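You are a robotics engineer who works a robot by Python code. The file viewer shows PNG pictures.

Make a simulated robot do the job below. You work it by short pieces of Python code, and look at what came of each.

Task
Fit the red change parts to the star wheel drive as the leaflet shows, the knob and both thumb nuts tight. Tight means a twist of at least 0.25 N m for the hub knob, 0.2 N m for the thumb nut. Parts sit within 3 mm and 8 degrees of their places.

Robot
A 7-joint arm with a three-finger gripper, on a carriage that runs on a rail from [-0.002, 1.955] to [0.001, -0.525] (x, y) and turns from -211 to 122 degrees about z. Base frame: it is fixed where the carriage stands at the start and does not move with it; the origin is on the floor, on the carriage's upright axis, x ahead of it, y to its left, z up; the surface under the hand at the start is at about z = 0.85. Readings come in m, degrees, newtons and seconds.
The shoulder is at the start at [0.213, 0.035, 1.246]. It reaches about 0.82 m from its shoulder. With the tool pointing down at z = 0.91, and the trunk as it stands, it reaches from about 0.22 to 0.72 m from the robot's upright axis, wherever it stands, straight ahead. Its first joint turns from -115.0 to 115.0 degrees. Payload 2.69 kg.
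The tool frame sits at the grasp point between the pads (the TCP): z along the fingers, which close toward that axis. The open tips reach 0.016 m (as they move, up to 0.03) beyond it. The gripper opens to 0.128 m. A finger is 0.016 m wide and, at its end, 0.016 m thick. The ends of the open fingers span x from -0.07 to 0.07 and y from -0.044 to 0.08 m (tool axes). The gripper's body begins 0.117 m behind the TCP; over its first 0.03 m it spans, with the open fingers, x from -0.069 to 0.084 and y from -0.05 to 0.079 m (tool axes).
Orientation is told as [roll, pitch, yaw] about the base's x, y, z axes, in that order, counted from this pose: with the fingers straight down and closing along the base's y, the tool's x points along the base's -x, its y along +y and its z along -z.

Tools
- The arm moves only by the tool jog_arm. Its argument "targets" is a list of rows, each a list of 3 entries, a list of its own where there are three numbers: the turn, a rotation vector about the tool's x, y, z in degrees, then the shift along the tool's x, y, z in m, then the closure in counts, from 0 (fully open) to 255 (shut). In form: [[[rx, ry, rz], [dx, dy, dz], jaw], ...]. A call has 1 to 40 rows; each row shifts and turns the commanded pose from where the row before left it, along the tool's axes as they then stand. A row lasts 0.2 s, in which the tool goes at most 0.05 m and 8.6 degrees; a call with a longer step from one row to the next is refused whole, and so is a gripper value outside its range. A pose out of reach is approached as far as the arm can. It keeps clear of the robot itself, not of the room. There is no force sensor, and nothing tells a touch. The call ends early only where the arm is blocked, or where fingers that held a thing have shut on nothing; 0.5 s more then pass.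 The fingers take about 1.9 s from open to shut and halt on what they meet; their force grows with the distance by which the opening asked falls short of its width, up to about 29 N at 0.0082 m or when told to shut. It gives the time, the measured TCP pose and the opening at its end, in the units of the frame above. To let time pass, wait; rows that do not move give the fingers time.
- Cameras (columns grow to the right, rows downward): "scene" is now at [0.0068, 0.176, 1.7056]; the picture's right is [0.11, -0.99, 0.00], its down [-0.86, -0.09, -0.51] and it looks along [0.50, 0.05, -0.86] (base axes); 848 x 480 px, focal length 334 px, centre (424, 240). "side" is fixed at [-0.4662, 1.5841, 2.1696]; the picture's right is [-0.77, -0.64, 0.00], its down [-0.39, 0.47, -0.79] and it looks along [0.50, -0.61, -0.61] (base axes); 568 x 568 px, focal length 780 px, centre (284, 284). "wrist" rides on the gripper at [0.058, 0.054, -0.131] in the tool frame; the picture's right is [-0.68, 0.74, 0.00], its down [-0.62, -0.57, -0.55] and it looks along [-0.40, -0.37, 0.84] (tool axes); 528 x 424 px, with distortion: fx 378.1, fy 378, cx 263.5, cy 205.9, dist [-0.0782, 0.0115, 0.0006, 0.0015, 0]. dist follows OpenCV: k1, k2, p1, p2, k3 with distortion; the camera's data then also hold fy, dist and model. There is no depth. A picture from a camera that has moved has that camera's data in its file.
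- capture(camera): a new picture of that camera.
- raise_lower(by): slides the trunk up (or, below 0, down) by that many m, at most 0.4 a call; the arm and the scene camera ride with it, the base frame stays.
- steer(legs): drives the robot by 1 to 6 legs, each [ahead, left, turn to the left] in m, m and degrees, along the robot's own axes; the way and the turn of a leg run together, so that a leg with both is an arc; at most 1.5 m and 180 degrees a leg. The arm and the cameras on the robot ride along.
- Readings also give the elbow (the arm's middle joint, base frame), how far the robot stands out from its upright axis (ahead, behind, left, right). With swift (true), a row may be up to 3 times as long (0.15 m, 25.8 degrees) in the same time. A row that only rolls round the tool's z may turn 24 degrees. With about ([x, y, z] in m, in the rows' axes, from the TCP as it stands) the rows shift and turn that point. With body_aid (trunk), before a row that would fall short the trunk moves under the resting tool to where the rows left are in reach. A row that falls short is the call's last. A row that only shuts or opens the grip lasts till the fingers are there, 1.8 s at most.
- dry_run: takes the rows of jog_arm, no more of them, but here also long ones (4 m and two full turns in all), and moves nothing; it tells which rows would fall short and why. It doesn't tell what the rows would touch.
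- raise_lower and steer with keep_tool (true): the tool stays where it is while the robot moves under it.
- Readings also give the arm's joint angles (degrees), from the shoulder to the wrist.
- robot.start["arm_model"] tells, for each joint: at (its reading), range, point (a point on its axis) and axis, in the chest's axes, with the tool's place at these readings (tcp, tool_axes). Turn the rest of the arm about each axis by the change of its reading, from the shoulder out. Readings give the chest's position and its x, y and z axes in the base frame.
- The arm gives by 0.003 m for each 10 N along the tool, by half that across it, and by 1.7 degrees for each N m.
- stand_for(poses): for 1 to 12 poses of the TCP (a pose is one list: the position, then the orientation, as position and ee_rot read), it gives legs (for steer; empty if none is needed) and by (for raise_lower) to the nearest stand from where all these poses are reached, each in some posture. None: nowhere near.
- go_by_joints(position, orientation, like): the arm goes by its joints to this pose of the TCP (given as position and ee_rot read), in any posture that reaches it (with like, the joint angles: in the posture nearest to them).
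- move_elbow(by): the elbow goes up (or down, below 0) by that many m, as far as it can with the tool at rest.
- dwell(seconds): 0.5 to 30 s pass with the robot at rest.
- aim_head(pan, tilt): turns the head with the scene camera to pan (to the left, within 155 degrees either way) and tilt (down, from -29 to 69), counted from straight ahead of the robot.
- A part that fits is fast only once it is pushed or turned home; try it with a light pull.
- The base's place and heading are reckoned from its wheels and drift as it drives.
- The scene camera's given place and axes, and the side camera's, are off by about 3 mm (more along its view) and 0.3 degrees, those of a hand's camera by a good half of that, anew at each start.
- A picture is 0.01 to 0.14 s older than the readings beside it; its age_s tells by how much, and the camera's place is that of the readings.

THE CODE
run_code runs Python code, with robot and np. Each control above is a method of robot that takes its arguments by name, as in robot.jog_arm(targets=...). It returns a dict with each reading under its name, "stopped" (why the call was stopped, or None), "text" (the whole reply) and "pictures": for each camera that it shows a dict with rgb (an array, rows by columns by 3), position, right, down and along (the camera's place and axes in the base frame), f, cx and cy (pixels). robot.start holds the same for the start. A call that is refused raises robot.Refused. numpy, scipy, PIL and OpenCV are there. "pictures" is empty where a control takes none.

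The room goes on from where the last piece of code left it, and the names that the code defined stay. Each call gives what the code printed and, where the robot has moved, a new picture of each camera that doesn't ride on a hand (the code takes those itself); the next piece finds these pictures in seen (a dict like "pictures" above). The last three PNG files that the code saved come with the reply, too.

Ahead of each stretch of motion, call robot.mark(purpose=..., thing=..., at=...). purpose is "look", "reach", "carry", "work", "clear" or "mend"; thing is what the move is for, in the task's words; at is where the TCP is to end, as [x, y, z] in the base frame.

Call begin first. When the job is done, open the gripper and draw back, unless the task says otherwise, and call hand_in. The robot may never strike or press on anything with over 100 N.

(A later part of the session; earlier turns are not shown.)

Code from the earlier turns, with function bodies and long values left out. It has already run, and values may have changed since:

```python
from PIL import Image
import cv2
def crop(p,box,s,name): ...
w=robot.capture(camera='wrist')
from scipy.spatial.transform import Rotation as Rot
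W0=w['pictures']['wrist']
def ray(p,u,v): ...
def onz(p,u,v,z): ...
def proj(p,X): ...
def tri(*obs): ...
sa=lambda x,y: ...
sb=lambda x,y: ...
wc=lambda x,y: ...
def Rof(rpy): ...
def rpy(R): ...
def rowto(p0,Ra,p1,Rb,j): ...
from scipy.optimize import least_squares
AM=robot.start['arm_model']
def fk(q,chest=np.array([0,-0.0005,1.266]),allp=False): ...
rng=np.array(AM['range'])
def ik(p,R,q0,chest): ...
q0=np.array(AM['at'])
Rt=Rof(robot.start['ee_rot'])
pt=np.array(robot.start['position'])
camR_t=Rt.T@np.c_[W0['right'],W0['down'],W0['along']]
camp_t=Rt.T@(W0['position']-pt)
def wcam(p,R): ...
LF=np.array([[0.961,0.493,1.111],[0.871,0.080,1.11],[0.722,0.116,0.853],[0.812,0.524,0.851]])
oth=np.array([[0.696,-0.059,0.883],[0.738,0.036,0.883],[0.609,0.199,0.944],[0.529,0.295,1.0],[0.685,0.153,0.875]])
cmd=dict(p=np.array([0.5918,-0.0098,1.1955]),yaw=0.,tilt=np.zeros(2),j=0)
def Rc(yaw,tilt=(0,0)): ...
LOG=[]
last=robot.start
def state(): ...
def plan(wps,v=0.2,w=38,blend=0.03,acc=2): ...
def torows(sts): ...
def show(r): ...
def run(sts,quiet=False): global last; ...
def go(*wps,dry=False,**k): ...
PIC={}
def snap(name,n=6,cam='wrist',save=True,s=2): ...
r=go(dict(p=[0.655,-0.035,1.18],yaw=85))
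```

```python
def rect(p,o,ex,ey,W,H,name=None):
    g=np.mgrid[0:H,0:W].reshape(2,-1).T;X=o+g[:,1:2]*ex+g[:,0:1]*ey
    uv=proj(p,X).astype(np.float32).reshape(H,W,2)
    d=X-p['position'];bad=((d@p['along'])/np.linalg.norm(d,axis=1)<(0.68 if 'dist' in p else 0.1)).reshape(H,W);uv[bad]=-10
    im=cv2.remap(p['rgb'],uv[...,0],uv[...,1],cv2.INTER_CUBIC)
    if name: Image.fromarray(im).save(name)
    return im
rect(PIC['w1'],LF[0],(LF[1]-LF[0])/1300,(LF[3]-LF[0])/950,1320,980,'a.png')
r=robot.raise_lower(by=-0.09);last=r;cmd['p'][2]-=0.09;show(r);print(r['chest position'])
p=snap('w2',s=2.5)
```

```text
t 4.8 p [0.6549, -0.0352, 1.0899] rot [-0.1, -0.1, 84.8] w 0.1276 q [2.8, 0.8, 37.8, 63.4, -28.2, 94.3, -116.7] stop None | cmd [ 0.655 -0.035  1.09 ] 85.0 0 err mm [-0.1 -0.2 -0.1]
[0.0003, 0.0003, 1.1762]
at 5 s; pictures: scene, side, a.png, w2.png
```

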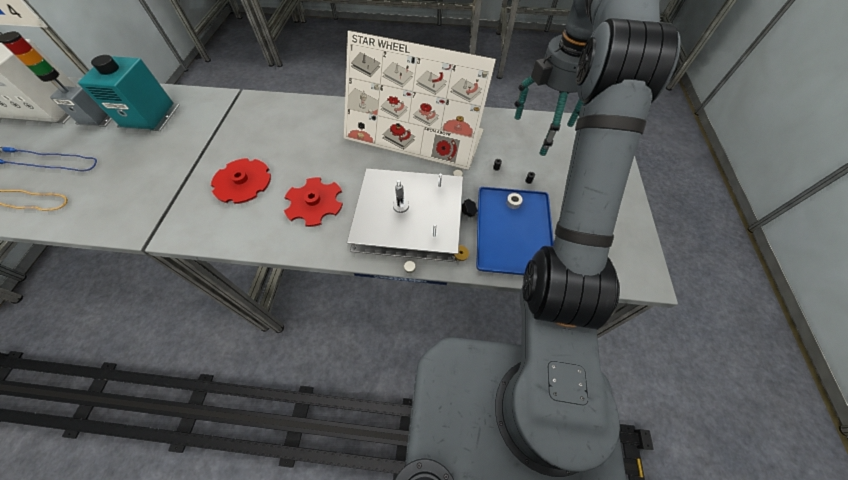

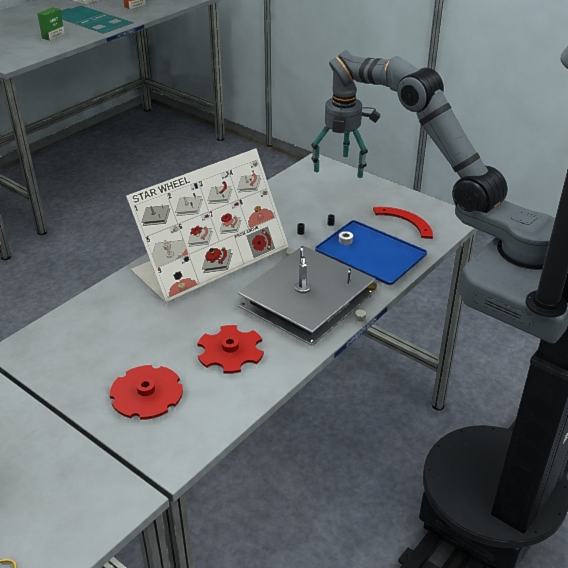

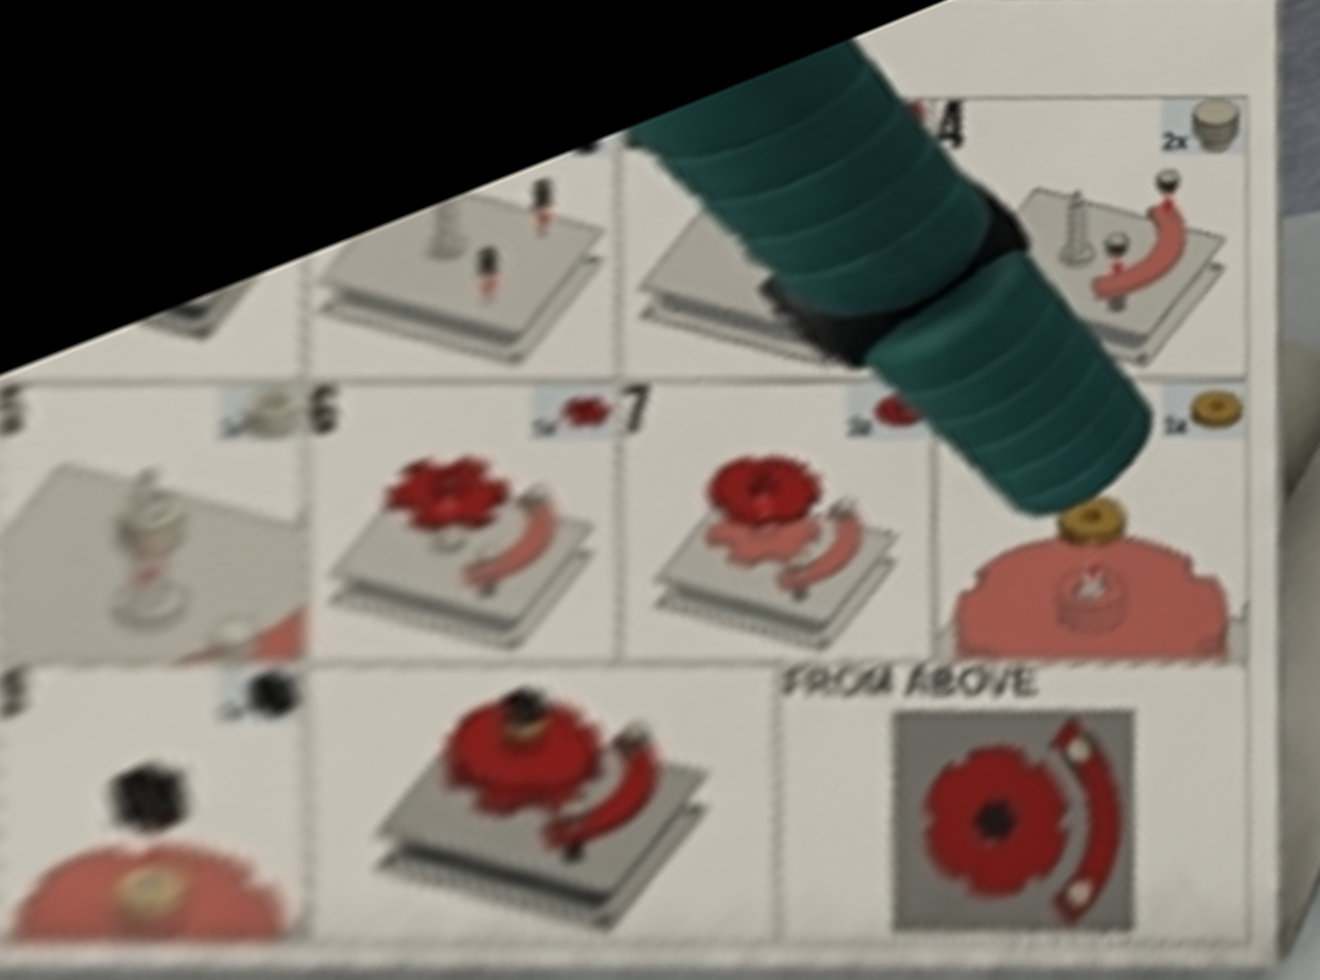

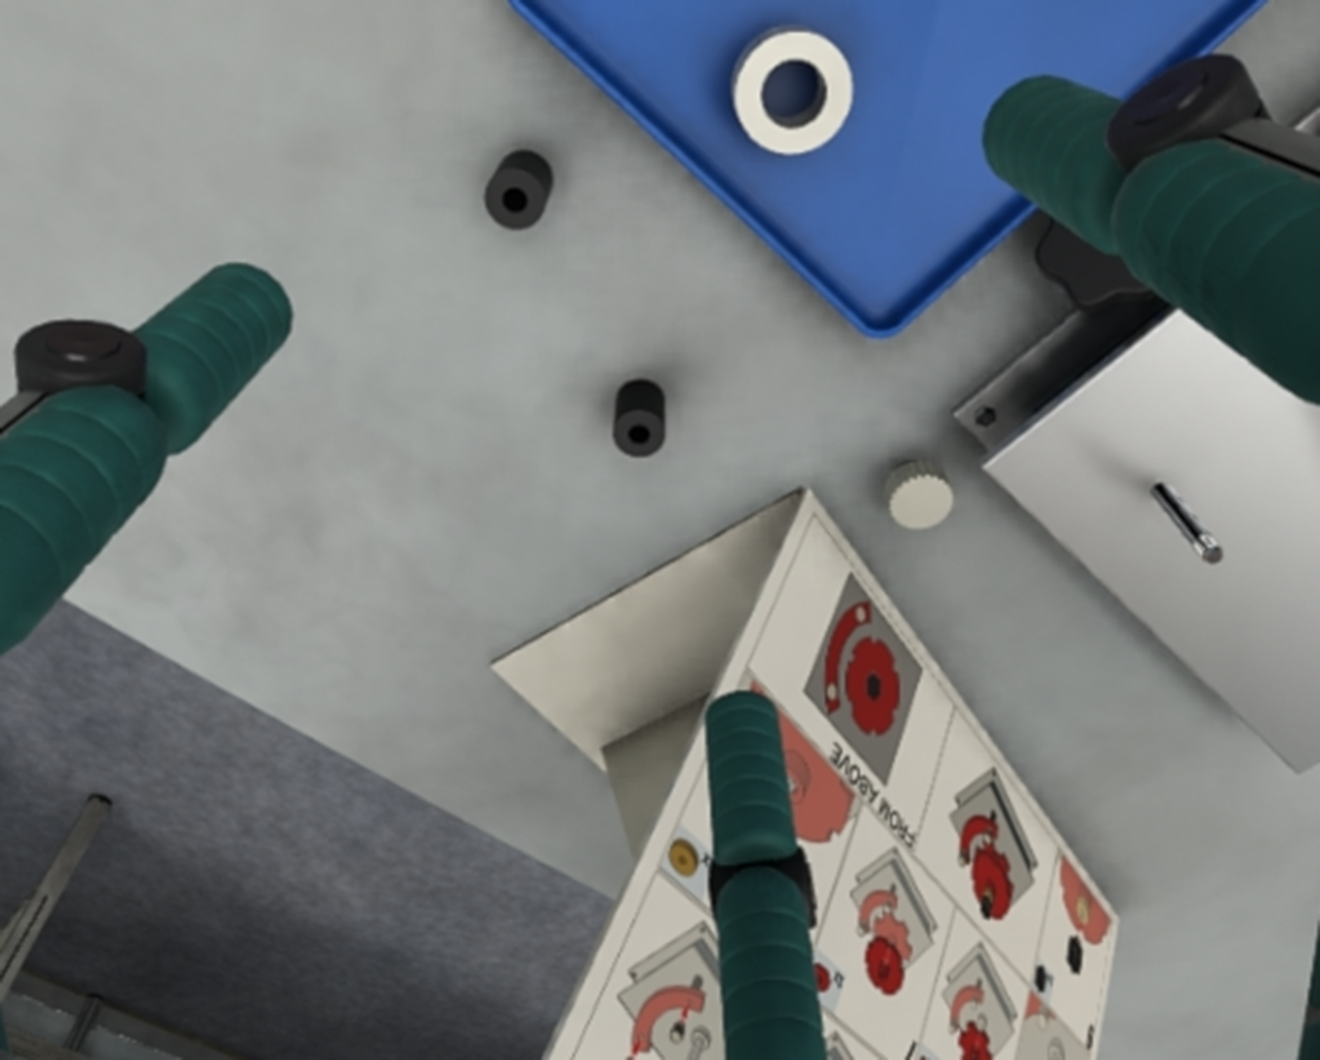

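```python
from scipy.ndimage import map_coordinates, gaussian_filter
for k in ('w0','w1','w2'):
    p=PIC[k];R=Rof(p['rot']);print(R.T@(p['position']-p['tcp']),Rot.from_matrix(camR_t@(R.T@np.c_[p['right'],p['down'],p['along']]).T).as_rotvec(degrees=True))
def sample(p,uv):
    im=p['rgb'].astype(float)
    return np.stack([map_coordinates(im[...,c],[uv[...,1],uv[...,0]],order=3,mode='nearest') for c in range(3)],-1)
def teal(c): return (c[...,1]>c[...,0]*1.35+4)&(c[...,2]<c[...,1]*1.25)
def edges(p,X,N,rng_=4,sign=0,thr=4,ch=None,noteal=True):
    """X 3D pts, N 3D pts displaced outward; tangent-free search along image normal. sign=+1: brighter outward"""
    u=proj(p,X);n=proj(p,N)-u;n/=np.linalg.norm(n,axis=1)[:,None]
    return edges2(p,u,n,rng_,sign,thr,ch,noteal)
def edges2(p,u,n,rng_=4,sign=0,thr=4,ch=None,noteal=True):
    t=np.arange(-rng_-1,rng_+1.01,.1);uv=u[:,None]+n[:,None]*t[None,:,None];c=sample(p,uv)
    g=np.gradient(c,axis=1)*10
    g=np.linalg.norm(g,axis=2)/1.73 if sign==0 else sign*(g@(np.array(ch) if ch is not None else np.ones(3)/3))
    g=gaussian_filter(g,(0,4));i=g[:,10:-10].argmax(1)+10;k=np.arange(len(u));e=uv[k,i]
    H,Wd=p['rgb'].shape[:2]
    ok=(g[k,i]>thr)&(i>10)&(i<len(t)-11)&(e[:,0]>2)&(e[:,0]<Wd-3)&(e[:,1]>2)&(e[:,1]<H-3)
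    if noteal: ok&=~(teal(sample(p,e+n*2))|teal(sample(p,e-n*2)))
    return e[ok]
def circ(c,r,a0=0,a1=360,n=60):
    a=np.radians(np.linspace(a0,a1,n,endpoint=(a1-a0<360)));return np.array(c)+r*np.c_[np.cos(a),np.sin(a),0*a]
def onzs(p,uv,z):
    uv=np.asarray(uv,float).reshape(-1,2)
    if 'dist' in p:
        K=np.array([[p['f'],0,p['cx']],[0,p['fy'],p['cy']],[0,0,1]]);xy=cv2.undistortPointsIter(uv[:,None].copy(),K,p['dist'],None,None,(3,20,1e-10))[:,0]
    else: xy=(uv-[p['cx'],p['cy']])/p['f']
    d=p['along']+xy[:,:1]*p['right']+xy[:,1:]*p['down'];return p['position']+d*((z-p['position'][2])/d[:,2])[:,None]
def cfit(p,c,r,sign=0,rng_=4,arc=None,fixr=False,thr=4,ch=None,it=3,n=60):
    """arc: half-angle about the direction away from the camera, or (a0,a1) relative to it"""
    c=np.array(c,float)
    for k in range(it):
        az=np.degrees(np.arctan2(*(c-p['position'])[[1,0]]))
        a0,a1=(0,360) if arc is None else ((az-arc,az+arc) if np.isscalar(arc) else (az+arc[0],az+arc[1]))
        e=edges(p,circ(c,r,a0,a1,n),circ(c,r+.001,a0,a1,n),rng_ if k==0 else min(2,rng_),sign,thr,ch)
        if len(e)<6: return None
        X=onzs(p,e,c[2]);s=np.linalg.norm(c-p['position'])/p['f']
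        f=least_squares(lambda x:np.r_[(np.hypot(X[:,0]-x[0],X[:,1]-x[1])-x[2])/s,(x[2]-r)*(1e7 if fixr else 0)],[c[0],c[1],r],loss='soft_l1',f_scale=.2,x_scale=1e-3)
        c[:2]=f.x[:2];r=f.x[2]
    good=np.abs(f.fun[:-1])<.7
    return dict(c=c,r=r,e=e[good],rms=f.fun[:-1][good].std(),uv=proj(p,c)[0])
OBS=[]  # (pic, feature, uv, sigma)
seed={'w0':dict(sp1=(746/2,227/2),sp2=(583/2,278/2),collar=(545/2,111/2),nutA=(864/2,16/2)),
 'w1':dict(sp1=(642/2.5,346/2.5),sp2=(541/2.5,146/2.5),collar=(768/2.5,58/2.5),nutA=(881/2.5,409/2.5)),
 'w2':dict(sp1=(639/2.5,433/2.5),sp2=(515/2.5,199/2.5),collar=(793/2.5,93/2.5),nutA=(920/2.5,501/2.5))}
spec=dict(sp1=(.882,.0042,1),sp2=(.882,.0042,1),collar=(.878,.0215,-1),nutA=(.874,.0125,-1))
for k,d in seed.items():
    for n,(u,v) in d.items():
        z,r_,sg=spec[n];f=cfit(PIC[k],onz(PIC[k],u-.5,v-.5,z),r_,sg,rng_=2,thr=3);print(k,n,f['c'],round(f['r'],5),len(f['e']),round(f['rms'],2));OBS.append((k,n,f['uv'],.2))
for n in spec: print(n,*tri(*[(PIC[k],*uv) for k,m,uv,s in OBS if m==n]))
```

```text
[ 0.0595  0.0532 -0.1318] [ 0. -0.  0.]
[ 0.0576  0.0512 -0.1322] [ 0.1148  0.0207 -0.0489]
[ 0.0584  0.0538 -0.1319] [-0.0174  0.079  -0.0628]
w0 sp1 [0.7382 0.0372 0.882 ] 0.00413 60 0.07
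w0 sp2 [ 0.6966 -0.059   0.882 ] 0.0041 60 0.06
w0 collar [ 0.6053 -0.0098  0.878 ] 0.02006 60 0.09
w0 nutA [0.684 0.155 0.874] 0.01382 37 0.08
w1 sp1 [0.7389 0.0296 0.882 ] 0.00415 60 0.06
w1 sp2 [ 0.6976 -0.0666  0.882 ] 0.00433 60 0.07
w1 collar [ 0.6061 -0.018   0.878 ] 0.02009 60 0.11
w1 nutA [0.684  0.1469 0.874 ] 0.01382 60 0.11
w2 sp1 [0.7379 0.0292 0.882 ] 0.00426 60 0.07
w2 sp2 [ 0.6965 -0.0666  0.882 ] 0.00435 60 0.04
w2 collar [ 0.6053 -0.0179  0.878 ] 0.01995 60 0.13
w2 nutA [0.6835 0.1464 0.874 ] 0.01376 60 0.19
sp1 [0.747  0.0364 0.8605] [array([-0.8, -0.4]), array([-0.,  1.]), array([-0.2, -0.1])]
sp2 [ 0.704  -0.0649  0.8582] [array([-0.9, -0.5]), array([-0.2,  0.9]), array([-0.2,  0.4])]
collar [ 0.6071 -0.0134  0.8556] [array([-1.6, -0.7]), array([0.2, 1.1]), array([-1. ,  0.9])]
nutA [0.6887 0.1587 0.855 ] [array([-1.4, -0.6]), array([0.2, 1.2]), array([-0.6, -0. ])]
at 5 s; pictures: none, as the robot has not moved
```

```python
r=go(dict(p=[0.697,-0.062,0.975],yaw=60,j=150))
p=snap('w3',s=2.5)
R=Rof(p['rot']);print(R.T@(p['position']-p['tcp']))
```

```text
t 6.9 p [0.6971, -0.0616, 0.9761] rot [0.2, -0.1, 60.1] w 0.0528 q [1.6, 5.4, 55.0, 57.3, -22.7, 80.2, -90.0] stop None | cmd [ 0.697 -0.062  0.975] 60.0 150 err mm [0.1 0.4 1.1]
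[ 0.0593  0.0533 -0.1309]
at 7 s; pictures: scene, side, w3.png
```

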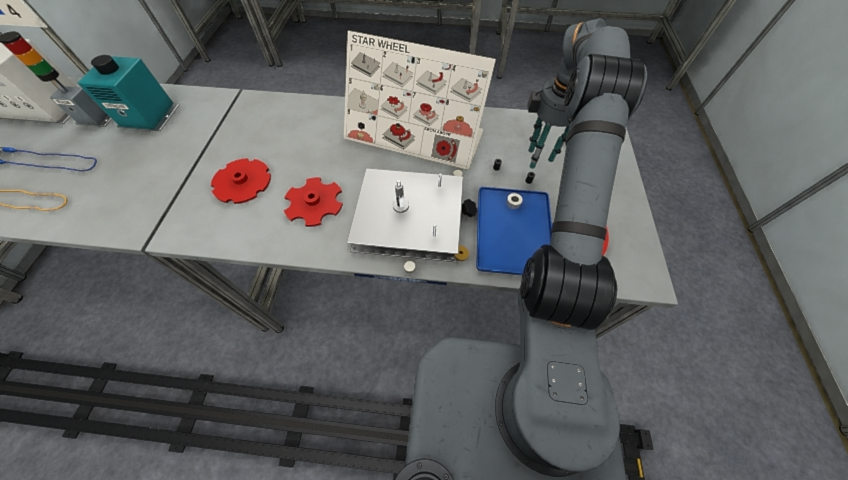

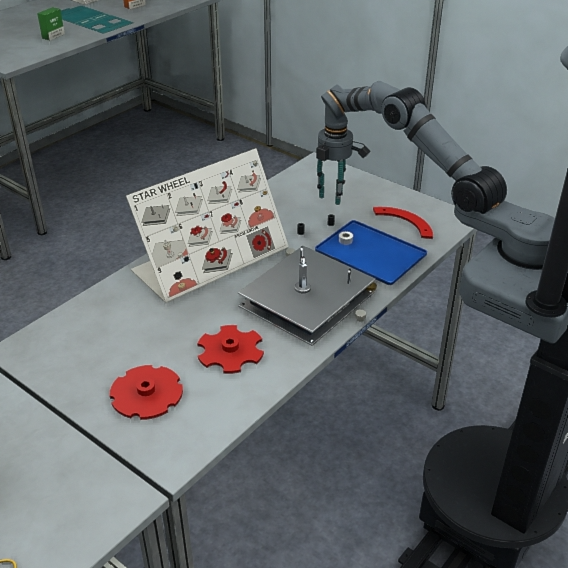

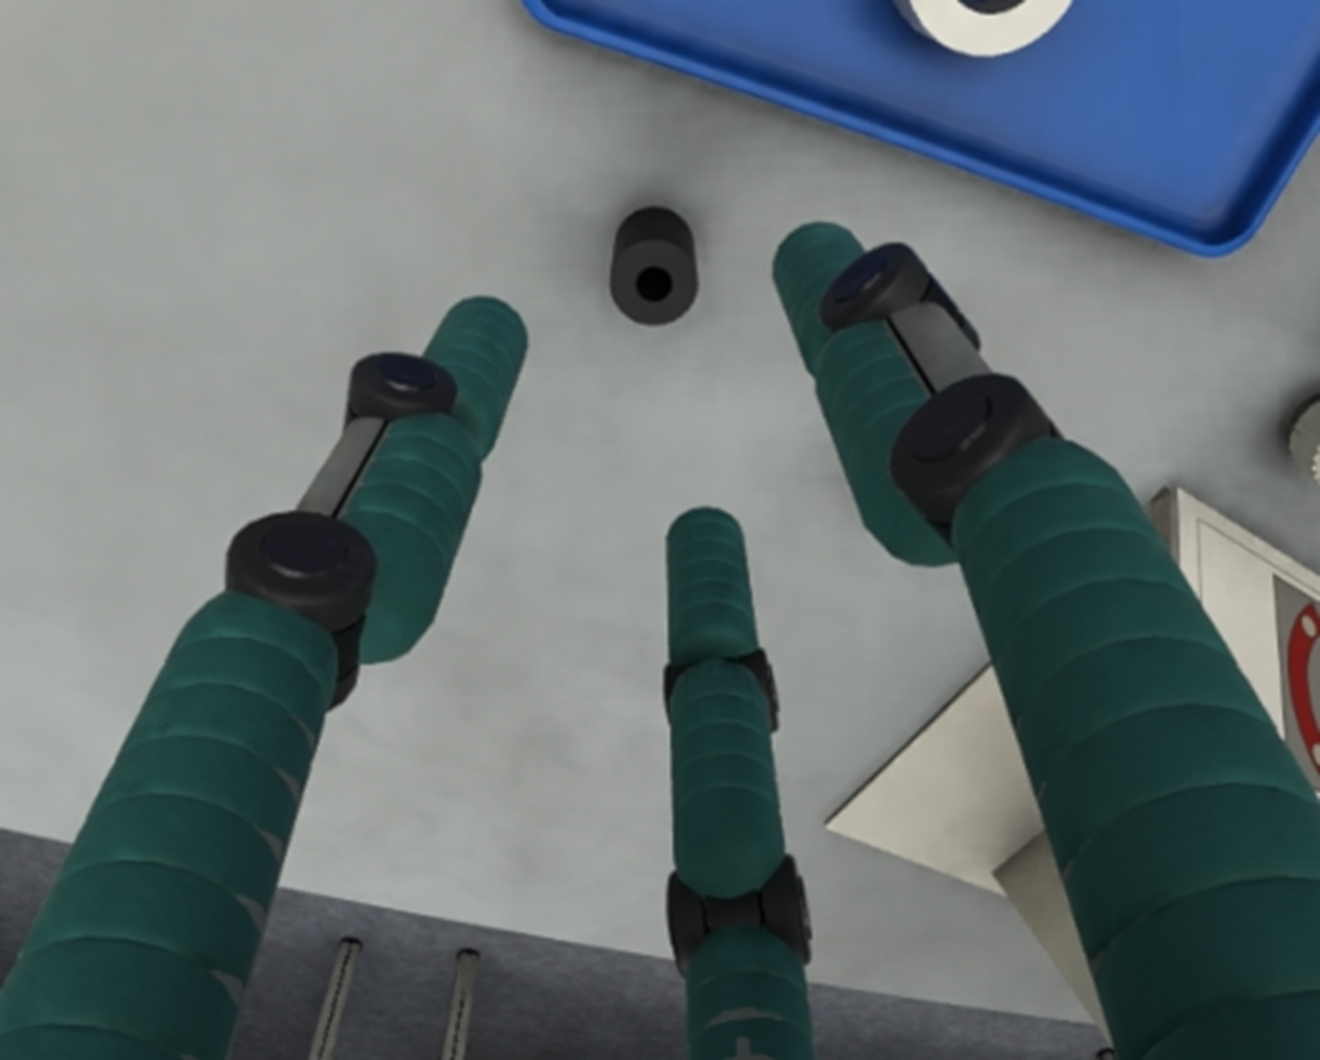

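```python
camp_n=np.array([0.0585,0.0533,-0.1315])
def tcam(m):
    C=Rot.from_rotvec(m[3:6],degrees=True).as_matrix()@camR_t;d={k:W0[k] for k in('f','fy','cx','cy','dist')}
    d.update(position=camp_n+np.array(m[:3])/1000,right=C[:,0],down=C[:,1],along=C[:,2]);return d
def rays(p,uv):
    X=onzs(dict(p,position=np.zeros(3),right=np.array([1.,0,0]),down=np.array([0,1.,0]),along=np.array([0,0,1.])),uv,1.)
    d=X@np.array([p['right'],p['down'],p['along']]);return d/np.linalg.norm(d,axis=1)[:,None]
def polyedges(p,poly,s=2.5,rng_=3,sign=1,thr=4,step=1.5,ch=None,noteal=False):
    poly=np.array(poly,float)/s-.5;L=np.r_[0,np.cumsum(np.linalg.norm(np.diff(poly,axis=0),axis=1))];t=np.arange(0,L[-1],step)
    u=np.c_[np.interp(t,L,poly[:,0]),np.interp(t,L,poly[:,1])];g=gaussian_filter(np.gradient(u,axis=0),(1,0));n=np.c_[g[:,1],-g[:,0]];n/=np.linalg.norm(n,axis=1)[:,None]
    return edges2(p,u,n,rng_,sign,thr,ch,noteal)   # clockwise polygon -> outward normal
FE=[('w3',330,[(428,350),(452,312),(465,300),(485,296),(505,301),(520,315),(528,338),(524,355),(490,440)]),
('w3',90,[(808,362),(776,285),(773,262),(782,240),(800,226),(825,222),(845,229),(860,246)]),
('w3',210,[(668,645),(667,540),(672,520),(688,509),(706,506),(725,510),(739,521),(745,545),(756,635)]),
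('w2',330,[(145,320),(205,273),(235,263),(265,272),(285,293),(292,315),(285,335),(205,430)]),
('w0',90,[(1090,235),(1000,172),(985,150),(986,120),(1005,90),(1035,76),(1065,78),(1100,90)]),
('w0',210,[(713,850),(706,725),(712,703),(728,693),(748,691),(768,697),(778,715),(788,790)])]
FEe=[(k,a,polyedges(PIC[k],pl)) for k,a,pl in FE]
def sdf_res(cam,e,cxy,zt,r,rc,tilt=None):
    d=rays(cam,e);t=np.linspace(.08,.24,641);X=cam['position']+d[:,None]*t[None,:,None]
    c=cxy if tilt is None else cxy+tilt*(X[...,2:3]-zt)
    q=np.stack([np.linalg.norm(X[...,:2]-c,axis=2)-(r-rc),X[...,2]-(zt-rc)],-1)
    s=np.linalg.norm(np.maximum(q,0),axis=2)+np.minimum(q.max(2),0)-rc
    return s.min(1)/t[s.argmin(1)]*378
def fres(x):
    cam=tcam(x[:6]);out=[]
    for k,a,e in FEe:
        u=np.array([np.cos(np.radians(a)),np.sin(np.radians(a))]);op=k!='w3'
        out.append(sdf_res(cam,e,u*((.064 if op else .02635)+x[8]/1000),(x[6] if op else x[7])/1000,x[9]/1000,x[10]/1000,u*np.radians(x[11] if op else x[12]))/.5)
    return np.concatenate(out)
f=least_squares(lambda x:np.r_[fres(x),x[:3]/2,x[3:6]/.2,(x[6]-16)/.5,(x[8]-8)/.5],np.r_[np.zeros(6),16,29,8,8,2,0,0],diff_step=None,loss='soft_l1')
print(f.x,f.fun[:-8].std()*.5,np.sqrt(np.diag(np.linalg.inv(f.jac.T@f.jac))))
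xf=f.x
f=cfit(PIC['w3'],onz(PIC['w3'],654/2.5-.5,284/2.5-.5,.882),.0042,1,rng_=2,thr=3);print(f['c'],f['r']);OBS.append(('w3','sp2',f['uv'],.2))
f=cfit(PIC['w3'],f['c'],.0102,1,rng_=2,thr=3,arc=80);print(f['c'],f['r'])
f=cfit(PIC['w3'],[.605,-.015,.878],.020,-1,rng_=6,thr=3);print(f['c'],f['r'],len(f['e']),f['rms'])
```

```text
[-0.9852 -3.101   1.3684  0.1142 -0.2323  0.03   15.9282 29.9572  8.089   7.8711  3.6031 -1.1168 -1.3104] 0.11650995591515062 [0.2174 0.2436 0.8998 0.0883 0.079  0.0252 0.4995 0.525  0.0724 0.019  0.8699 0.1469 0.1215]
[ 0.6972 -0.0634  0.882 ] 0.004439167399252062
[ 0.6972 -0.0634  0.882 ] 0.010881825224365786
[ 0.606  -0.0148  0.878 ] 0.01987485966361514 21 0.10013586286554794
at 7 s; pictures: none, as the robot has not moved
```

```python
ff=least_squares(lambda x:np.r_[fres(x),x[:3]/2.5,x[3:6]/.25,(x[6]-16)/.5,(x[7]-29.8)/.5,(x[8]-8)/.5],xf,loss='soft_l1')
m_prior=ff.x[:6];Cm=np.linalg.inv(ff.jac.T@ff.jac)[:6,:6]+np.diag([.1,.1,.1,.01,.01,.03])**2;Lm=np.linalg.cholesky(np.linalg.inv(Cm)).T
def pose0(p):
    """best guess of tool pose for a picture: mean of command, reading and camera reading"""
    s=p['cmd'];Ra=Rc(s[3],s[4:6]);Rb=Rof(p['rot']);Rk=np.c_[p['right'],p['down'],p['along']]@camR_t.T
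    wts=p.get('wts',[1,1,1])
    R=Rot.from_matrix([Ra,Rb,Rk]).mean(weights=wts).as_matrix()
    return np.average([s[:3],p['tcp'],p['position']-R@camp_n],axis=0,weights=np.array(wts)*[1,1,.4]),R
def mkcam(p,m,d):
    t,R=p.setdefault('_p0',None) or pose0(p);p['_p0']=(t,R)
    t=t+d[:3]/1000;R=Rot.from_rotvec(d[3:6],degrees=True).as_matrix()@R;c=tcam(m)
    c.update(position=t+R@c['position'],right=R@c['right'],down=R@c['down'],along=R@c['along'],rgb=p['rgb'],T=t,R=R);return c
PT={};DP={};M=m_prior.copy();CON=[]
def ba(verbose=True,sp=.4,sr=.07):
    global M
    pics=sorted({o[0] for o in OBS});names=sorted({o[1] for o in OBS})
    for n in names:
        if n not in PT: PT[n]=tri(*[(mkcam(PIC[k],M,np.zeros(6)),*uv) for k,m,uv,s in OBS if m==n])[0]
    grp={k:([names.index(o[1]) for o in OBS if o[0]==k],np.array([o[2] for o in OBS if o[0]==k]),np.array([o[3] for o in OBS if o[0]==k])) for k in pics}
    X0=np.array([PT[n] for n in names])*1000
    def res(x):
        m=x[:6];d=x[6:6+6*len(pics)].reshape(-1,6);X=x[6+6*len(pics):].reshape(-1,3);out=[]
        for i,k in enumerate(pics):
            idx,uv,s=grp[k];out.append(((proj(mkcam(PIC[k],m,d[i]),X[idx]/1000)-uv)/s[:,None]).ravel())
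        Q=dict(zip(names,X))
        sg=np.array([PIC[k].get('sig',[sp]*3+[sr]*3) for k in pics])
        return np.concatenate(out+[Lm@(m-m_prior),(d/sg).ravel(),(X-X0).ravel()/100]+[np.atleast_1d(c(Q)) for c in CON])
    f=least_squares(res,np.r_[M,np.ravel([DP.get(k,np.zeros(6)) for k in pics]),X0.ravel()],loss='soft_l1',f_scale=2)
    sd=np.sqrt(np.diag(np.linalg.inv(f.jac.T@f.jac)));M=f.x[:6]
    for i,k in enumerate(pics): DP[k]=f.x[6+6*i:12+6*i]
    o=6+6*len(pics)
    for i,n in enumerate(names): PT[n]=f.x[o+3*i:o+3*i+3]/1000
    if verbose:
        print('M',M,sd[:6],'cost',f.cost)
        for k in pics: print(k,DP[k].round(2),{names[j]:np.round(proj(C(k),PT[names[j]])[0]-uv,1).tolist() for j,uv in zip(*grp[k][:2]) if np.abs(proj(C(k),PT[names[j]])[0]-uv).max()>.4})
        for i,n in enumerate(names): print(n,PT[n],sd[o+3*i:o+3*i+3].round(2))
def C(k): return mkcam(PIC[k],M,DP.get(k,np.zeros(6)))
def ob(k,n,x,y,s=2.5,sig=.6): OBS.append((k,n,np.array([x/s-.5,y/s-.5]),sig))
OBS.append(('w3','collar',f['uv'],.4))
ob('w0','lfoot',916,342,2);ob('w1','lfoot',513,567);ob('w2','lfoot',492,665);ob('w3','lfoot',826,824)
ob('w1','c3',930,372);ob('w2','c3',983,467);ob('w1','c2',1218,659);ob('w2','c2',1299,774)
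ba()
```

```text
M [-0.6835 -2.8504  2.4611  0.2274 -0.361   0.0271] [0.2399 0.2304 0.8066 0.0695 0.0753 0.0371] cost 6.509605574103952
w0 [ 0.07 -0.01  0.02 -0.01 -0.01  0.04] {}
w1 [ 0.14  0.17 -0.11  0.02 -0.   -0.06] {'lfoot': [-0.3, -0.6]}
w2 [ 0.1   0.37  0.29  0.05 -0.03  0.01] {}
w3 [-0.33 -0.64 -0.19 -0.03  0.01  0.03] {}
c2 [0.6523 0.4088 0.9028] [1.19 8.4  6.07]
c3 [0.6538 0.1368 0.8982] [1.26 4.65 7.33]
collar [ 0.6101 -0.0149  0.8737] [0.37 0.39 1.38]
lfoot [0.9108 0.0764 0.8512] [1.92 1.02 2.25]
nutA [0.6885 0.1503 0.8713] [0.53 0.83 1.57]
sp1 [0.7433 0.0325 0.8792] [0.67 0.52 1.61]
sp2 [ 0.7014 -0.064   0.8799] [0.57 0.37 1.72]
at 7 s; pictures: none, as the robot has not moved
```

```python
r=go(dict(p=[0.7012,-0.064,0.93],j=170),dict(z=0.888,j=180),v=.12)
snap('w4')
r=go(dict(j=222));
snap('w5')
```

```text
t 8.7 p [0.7007, -0.065, 0.8875] rot [0.0, -0.1, 60.1] w 0.0366 q [1.1, 6.3, 64.5, 59.2, -17.8, 66.1, -85.7] stop None | cmd [ 0.7012 -0.064   0.888 ] 60.0 180 err mm [-0.5 -1.  -0.5]
t 10.3 p [0.7008, -0.0648, 0.8874] rot [0.0, -0.1, 60.1] w 0.0208 q [1.1, 6.3, 64.5, 59.2, -17.8, 66.0, -85.7] stop None | cmd [ 0.7012 -0.064   0.888 ] 60.0 222 err mm [-0.4 -0.8 -0.6]
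at 10 s; pictures: scene, side, w4.png, w5.png
```

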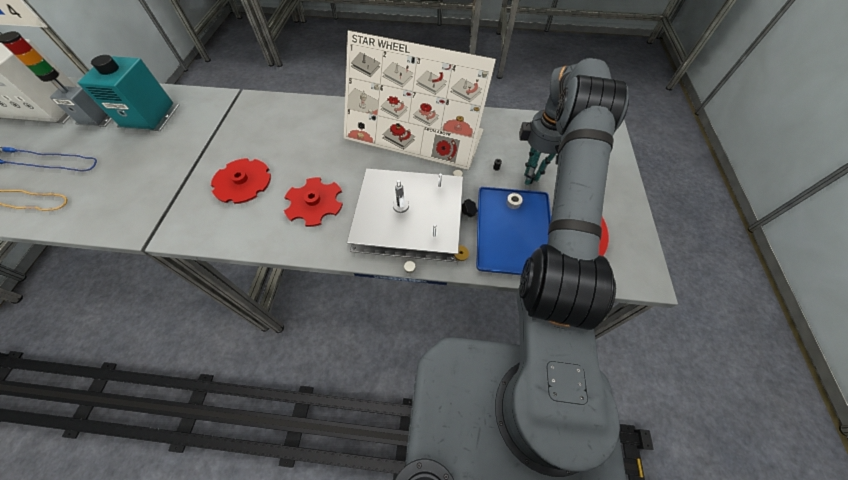

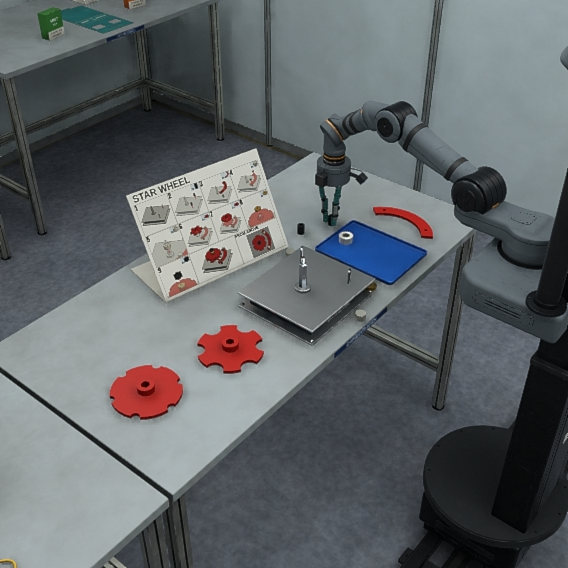

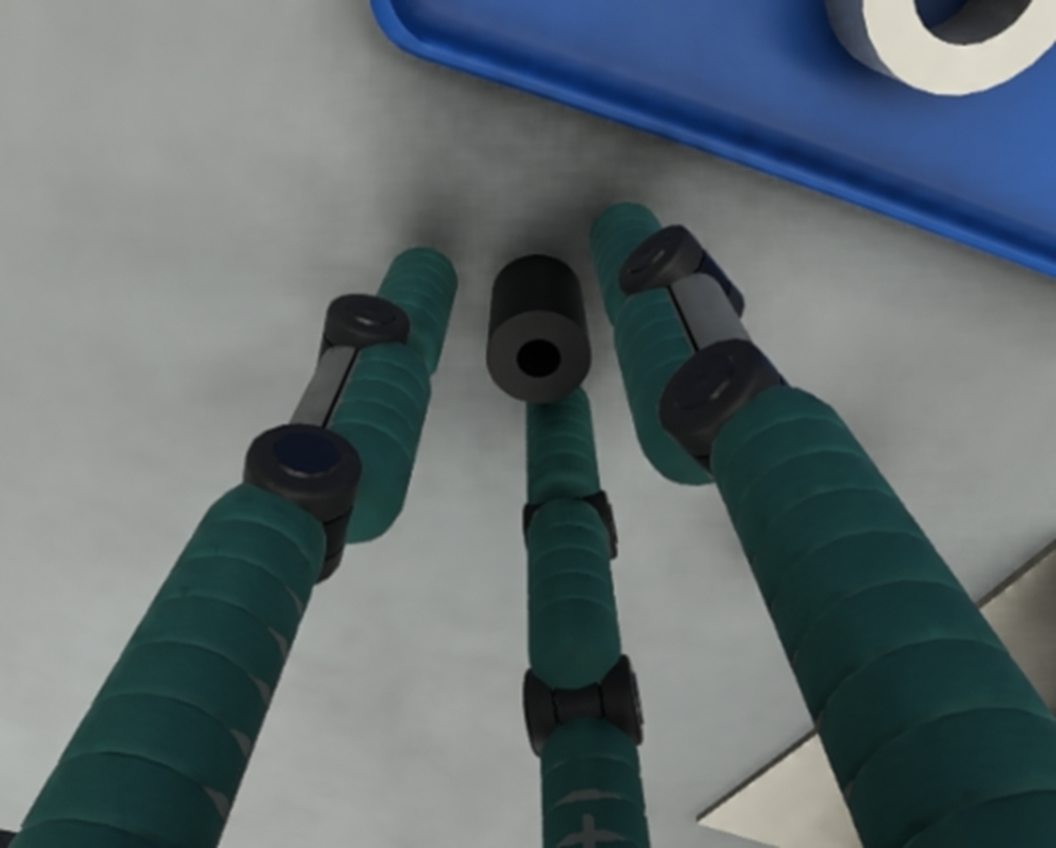

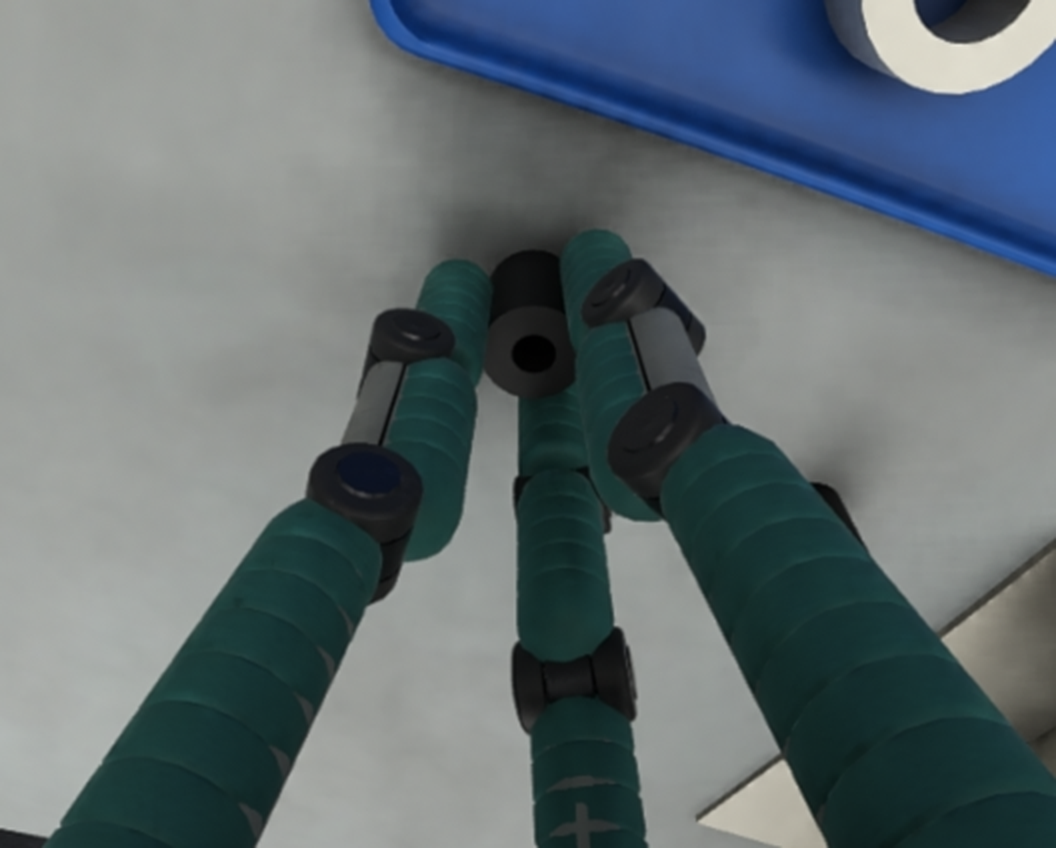

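```python
f=cfit(C('w4'),PT['sp2'],.0045,1,rng_=3,thr=3);print(f['c'],f['r']);OBS.append(('w4','sp2',f['uv'],.2))
f=cfit(C('w4'),PT['collar'],.020,-1,rng_=3,thr=3);print(f['c'],f['r'],len(f['e']));
f=cfit(C('w4'),PT['collar'],.020,-1,rng_=3,thr=3,fixr=True);print(f['c'],f['r'],len(f['e']));OBS.append(('w4','collar',f['uv'],.4))
ob('w4','lfoot',696,822,2)
ba()
for z in (.849,.85,.851):
    f=cfit(C('w4'),np.r_[PT['sp2'][:2],z],.011,1,rng_=3,thr=3,arc=(110,250),fixr=True);print(f['c'],f['r'],len(f['e']),f['rms'])
f=cfit(C('w4'),PT['sp2'],.011,1,rng_=3,thr=3);print(f['c'],f['r'],len(f['e']),f['rms'])
f=cfit(C('w5'),PT['sp2'],.0045,1,rng_=4,thr=3);c=C('w5');print('in tool',c['R'].T@(f['c']-c['T']),f['uv'])
def vis(p,yaw,pts,ref='w5'):
    m=teal(PIC[ref]['rgb'].astype(float))|(PIC[ref]['rgb'].max(2)<60);m=cv2.dilate(m.astype(np.uint8),np.ones((9,9)))
    o={}
    for n,X in pts.items():
        u,v=proj(wcam(p,Rc(yaw)),X)[0];o[n]=(round(u),round(v),'out' if not(0<=u<528 and 0<=v<424) else 'hid' if m[int(v),int(u)] else 'OK')
    return o
G=dict(fb=[.611,.198,.9],ft=[.611,.198,.944],sh=[.53,.294,.985],shb=[.53,.294,.905],knob=[.56,.11,.875],wash=[.425,.126,.86],c3=[.654,.137,.9],c4=[.404,.137,.9])
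for y in (30,45,60,75,90,105): print(y,vis([.45,.198,1.02],y,G))
```

```text
[ 0.7017 -0.0637  0.8799] 0.004530160885735312
[ 0.6103 -0.0143  0.8737] 0.020074664647863078 22
[ 0.6104 -0.0143  0.8737] 0.02000000000570382 22
M [-0.6201 -2.8214  2.6307  0.2393 -0.3848  0.025 ] [0.2249 0.2142 0.7642 0.0624 0.0681 0.0368] cost 9.124299321427882
w0 [ 0.1   0.02 -0.01 -0.   -0.02  0.02] {}
w1 [ 0.16  0.18 -0.12  0.02 -0.01 -0.08] {'lfoot': [-0.5, -0.6]}
w2 [ 0.15  0.4   0.32  0.06 -0.04 -0.01] {'lfoot': [-0.6, 0.3]}
w3 [-0.28 -0.56 -0.09 -0.02 -0.    0.01] {}
w4 [-0.14 -0.1  -0.08 -0.01  0.01  0.08] {'lfoot': [0.8, -0.4]}
c2 [0.6525 0.4084 0.9032] [1.18 8.36 6.03]
c3 [0.654  0.1367 0.8984] [1.25 4.64 7.29]
collar [ 0.6103 -0.0149  0.8741] [0.3  0.32 0.98]
lfoot [0.9107 0.0759 0.8521] [1.34 0.79 1.37]
nutA [0.6886 0.1502 0.8716] [0.46 0.64 1.27]
sp1 [0.7433 0.0325 0.8795] [0.56 0.43 1.31]
sp2 [ 0.7015 -0.0639  0.88  ] [0.42 0.29 1.11]
[ 0.702  -0.0637  0.849 ] 0.010999999965082437 60 0.10333050270745926
[ 0.7016 -0.0639  0.85  ] 0.01099999994076177 60 0.12727709055149794
[ 0.7012 -0.064   0.851 ] 0.010999999924489131 60 0.1497551096262936
[ 0.7013 -0.0639  0.88  ] 0.01100472068124868 27 0.17330600916389163
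in tool [ 0.0005 -0.0002  0.0078] [266.4977 176.6402]
30 {'fb': (303, 273, 'hid'), 'ft': (308, 310, 'hid'), 'sh': (457, 246, 'OK'), 'shb': (412, 178, 'OK'), 'knob': (197, 229, 'hid'), 'wash': (165, 74, 'OK'), 'c3': (249, 314, 'OK'), 'c4': (156, 53, 'OK')}
45 {'fb': (257, 276, 'hid'), 'ft': (256, 313, 'hid'), 'sh': (415, 280, 'hid'), 'shb': (382, 208, 'OK'), 'knob': (160, 210, 'OK'), 'wash': (168, 47, 'OK'), 'c3': (193, 306, 'OK'), 'c4': (169, 25, 'OK')}
60 {'fb': (211, 270, 'hid'), 'ft': (205, 307, 'OK'), 'sh': (370, 304, 'hid'), 'shb': (347, 230, 'hid'), 'knob': (127, 183, 'OK'), 'wash': (179, 22, 'OK'), 'c3': (138, 287, 'hid'), 'c4': (191, 0, 'OK')}
75 {'fb': (166, 254, 'hid'), 'ft': (154, 291, 'hid'), 'sh': (322, 319, 'OK'), 'shb': (310, 243, 'hid'), 'knob': (100, 148, 'OK'), 'wash': (197, 0, 'out'), 'c3': (84, 257, 'OK'), 'c4': (219, -18, 'out')}
90 {'fb': (124, 230, 'OK'), 'ft': (106, 265, 'OK'), 'sh': (274, 325, 'hid'), 'shb': (272, 248, 'hid'), 'knob': (80, 105, 'OK'), 'wash': (220, -17, 'out'), 'c3': (35, 214, 'OK'), 'c4': (252, -26, 'out')}
105 {'fb': (85, 195, 'OK'), 'ft': (61, 228, 'OK'), 'sh': (225, 322, 'OK'), 'shb': (233, 246, 'hid'), 'knob': (71, 55, 'OK'), 'wash': (248, -26, 'out'), 'c3': (-8, 157, 'out'), 'c4': (287, -25, 'out')}
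at 10 s; pictures: none, as the robot has not moved
```

```python
robot.mark(purpose='carry',thing='first black spacer onto the near stud',at=[0.45,0.197,0.94])
wp=[dict(z=1.02,b=.09),dict(p=[0.451,0.197,1.02],yaw=90)]
go(*wp,dry=True)
r=go(*wp)
snap('w6',s=2.5)
```

```text
14 every row is in reach
t 13.6 p [0.4518, 0.1972, 1.02] rot [-0.1, -0.1, 90.0] w 0.0208 q [-25.2, -2.3, 12.6, 125.0, -12.8, 49.2, -75.5] stop None | cmd [0.451 0.197 1.02 ] 90.0 222 err mm [0.8 0.2 0. ]
at 14 s; pictures: scene, side, w6.png
```

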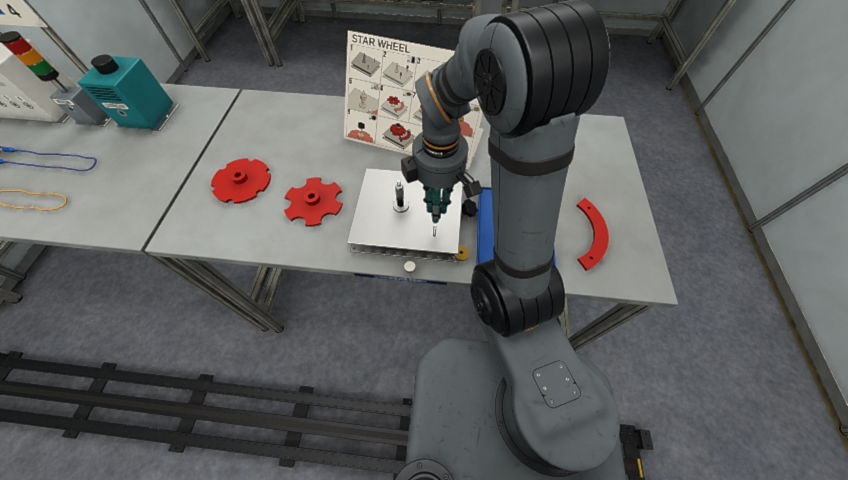

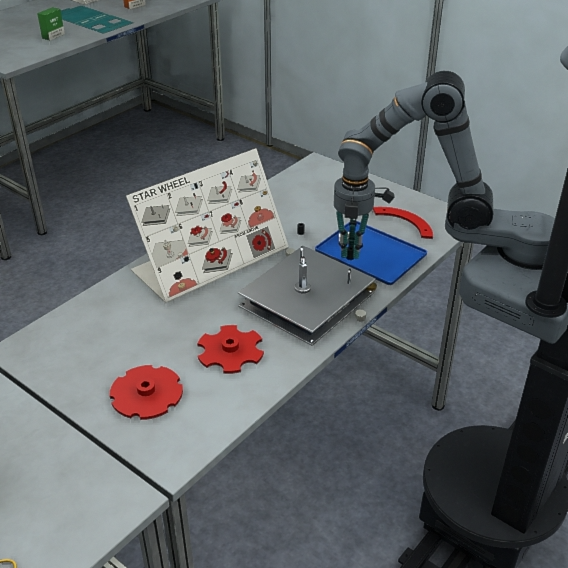

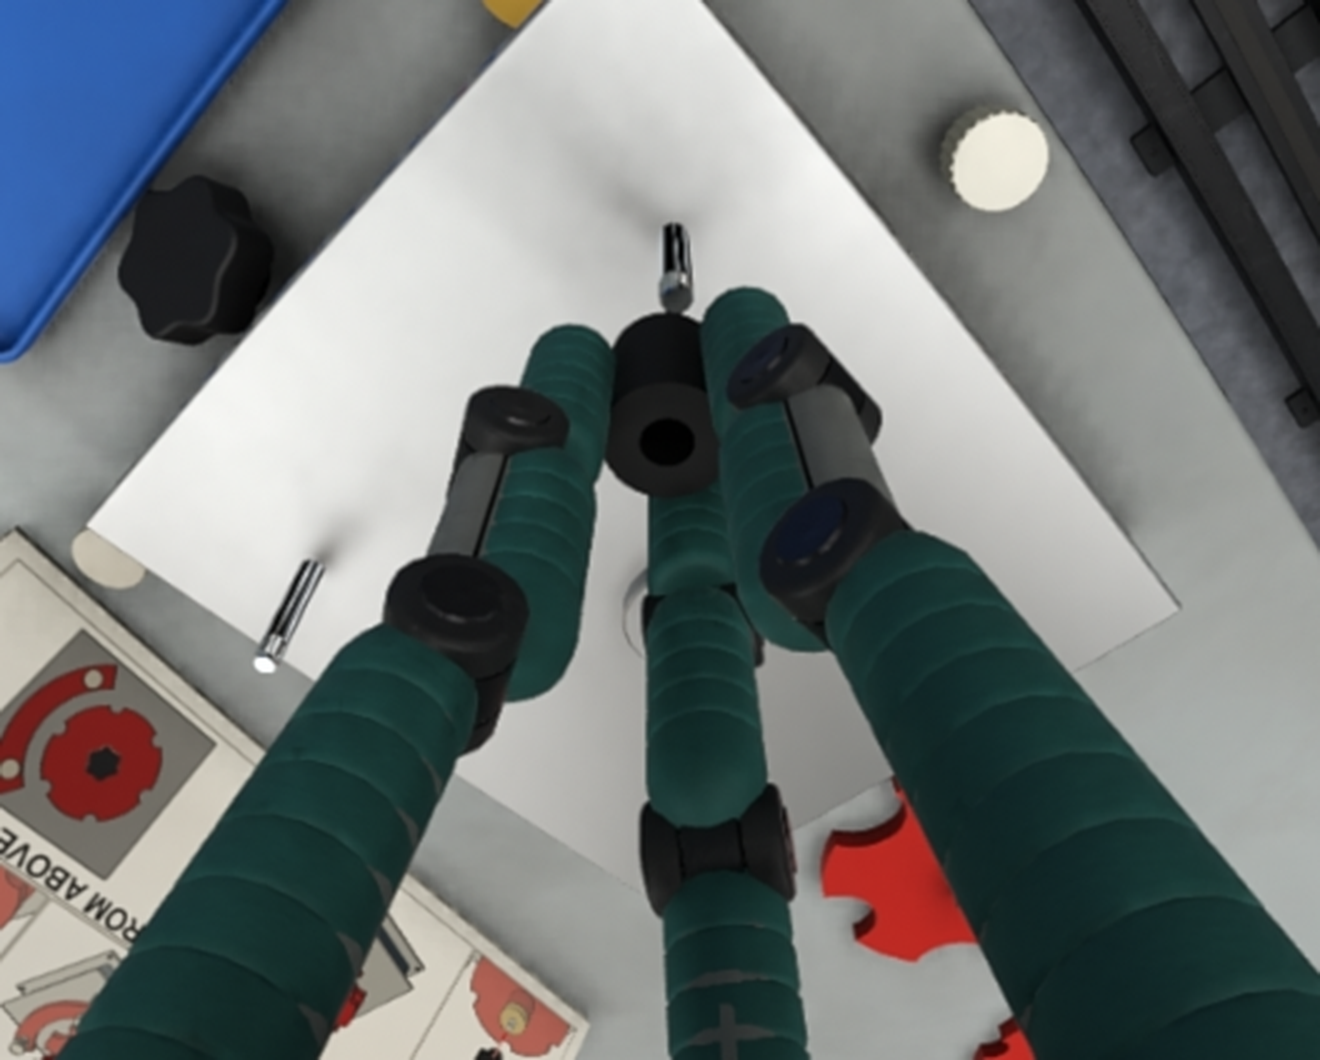

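```python
def zoom(p,uv,h=25,s=12,draw=(),gamma=1):
    u0,v0=int(round(uv[0]))-h,int(round(uv[1]))-h
    im=np.array(Image.fromarray(p['rgb']).crop((u0,v0,u0+2*h,v0+2*h)).resize((2*h*s,2*h*s),Image.BICUBIC))
    if gamma!=1: im=(255*(im/255)**gamma).astype(np.uint8)
    for i,X in enumerate(draw):
        q=(proj(p,X)-[u0,v0]+.5)*s-.5
        col=[(255,0,0),(0,255,0),(0,120,255),(255,255,0)][i%4]
        if len(q)==1: cv2.circle(im,tuple(q[0].round().astype(int)),2,col,-1)
        else: cv2.polylines(im,[(q*16).round().astype(np.int32)],True,col,1,cv2.LINE_AA,4)
    return im,(u0,v0,s)
def sheet(ims,name='a.png',cols=2):
    ims=list(ims)
    for a in ims: print('tile',a[1])
    ims=[a[0] for a in ims]
    while len(ims)%cols: ims.append(ims[0]*0)
    Image.fromarray(np.vstack([np.hstack(ims[i:i+cols]) for i in range(0,len(ims),cols)])).save(name)
sheet([zoom(C('w6'),(270,106)),zoom(C('w6'),(115,246)),zoom(C('w2'),(475,209)),zoom(C('w1'),(440,166))])
```

```text
tile (245, 81, 12)
tile (90, 221, 12)
tile (450, 184, 12)
tile (415, 141, 12)
at 14 s; pictures: a.png
```

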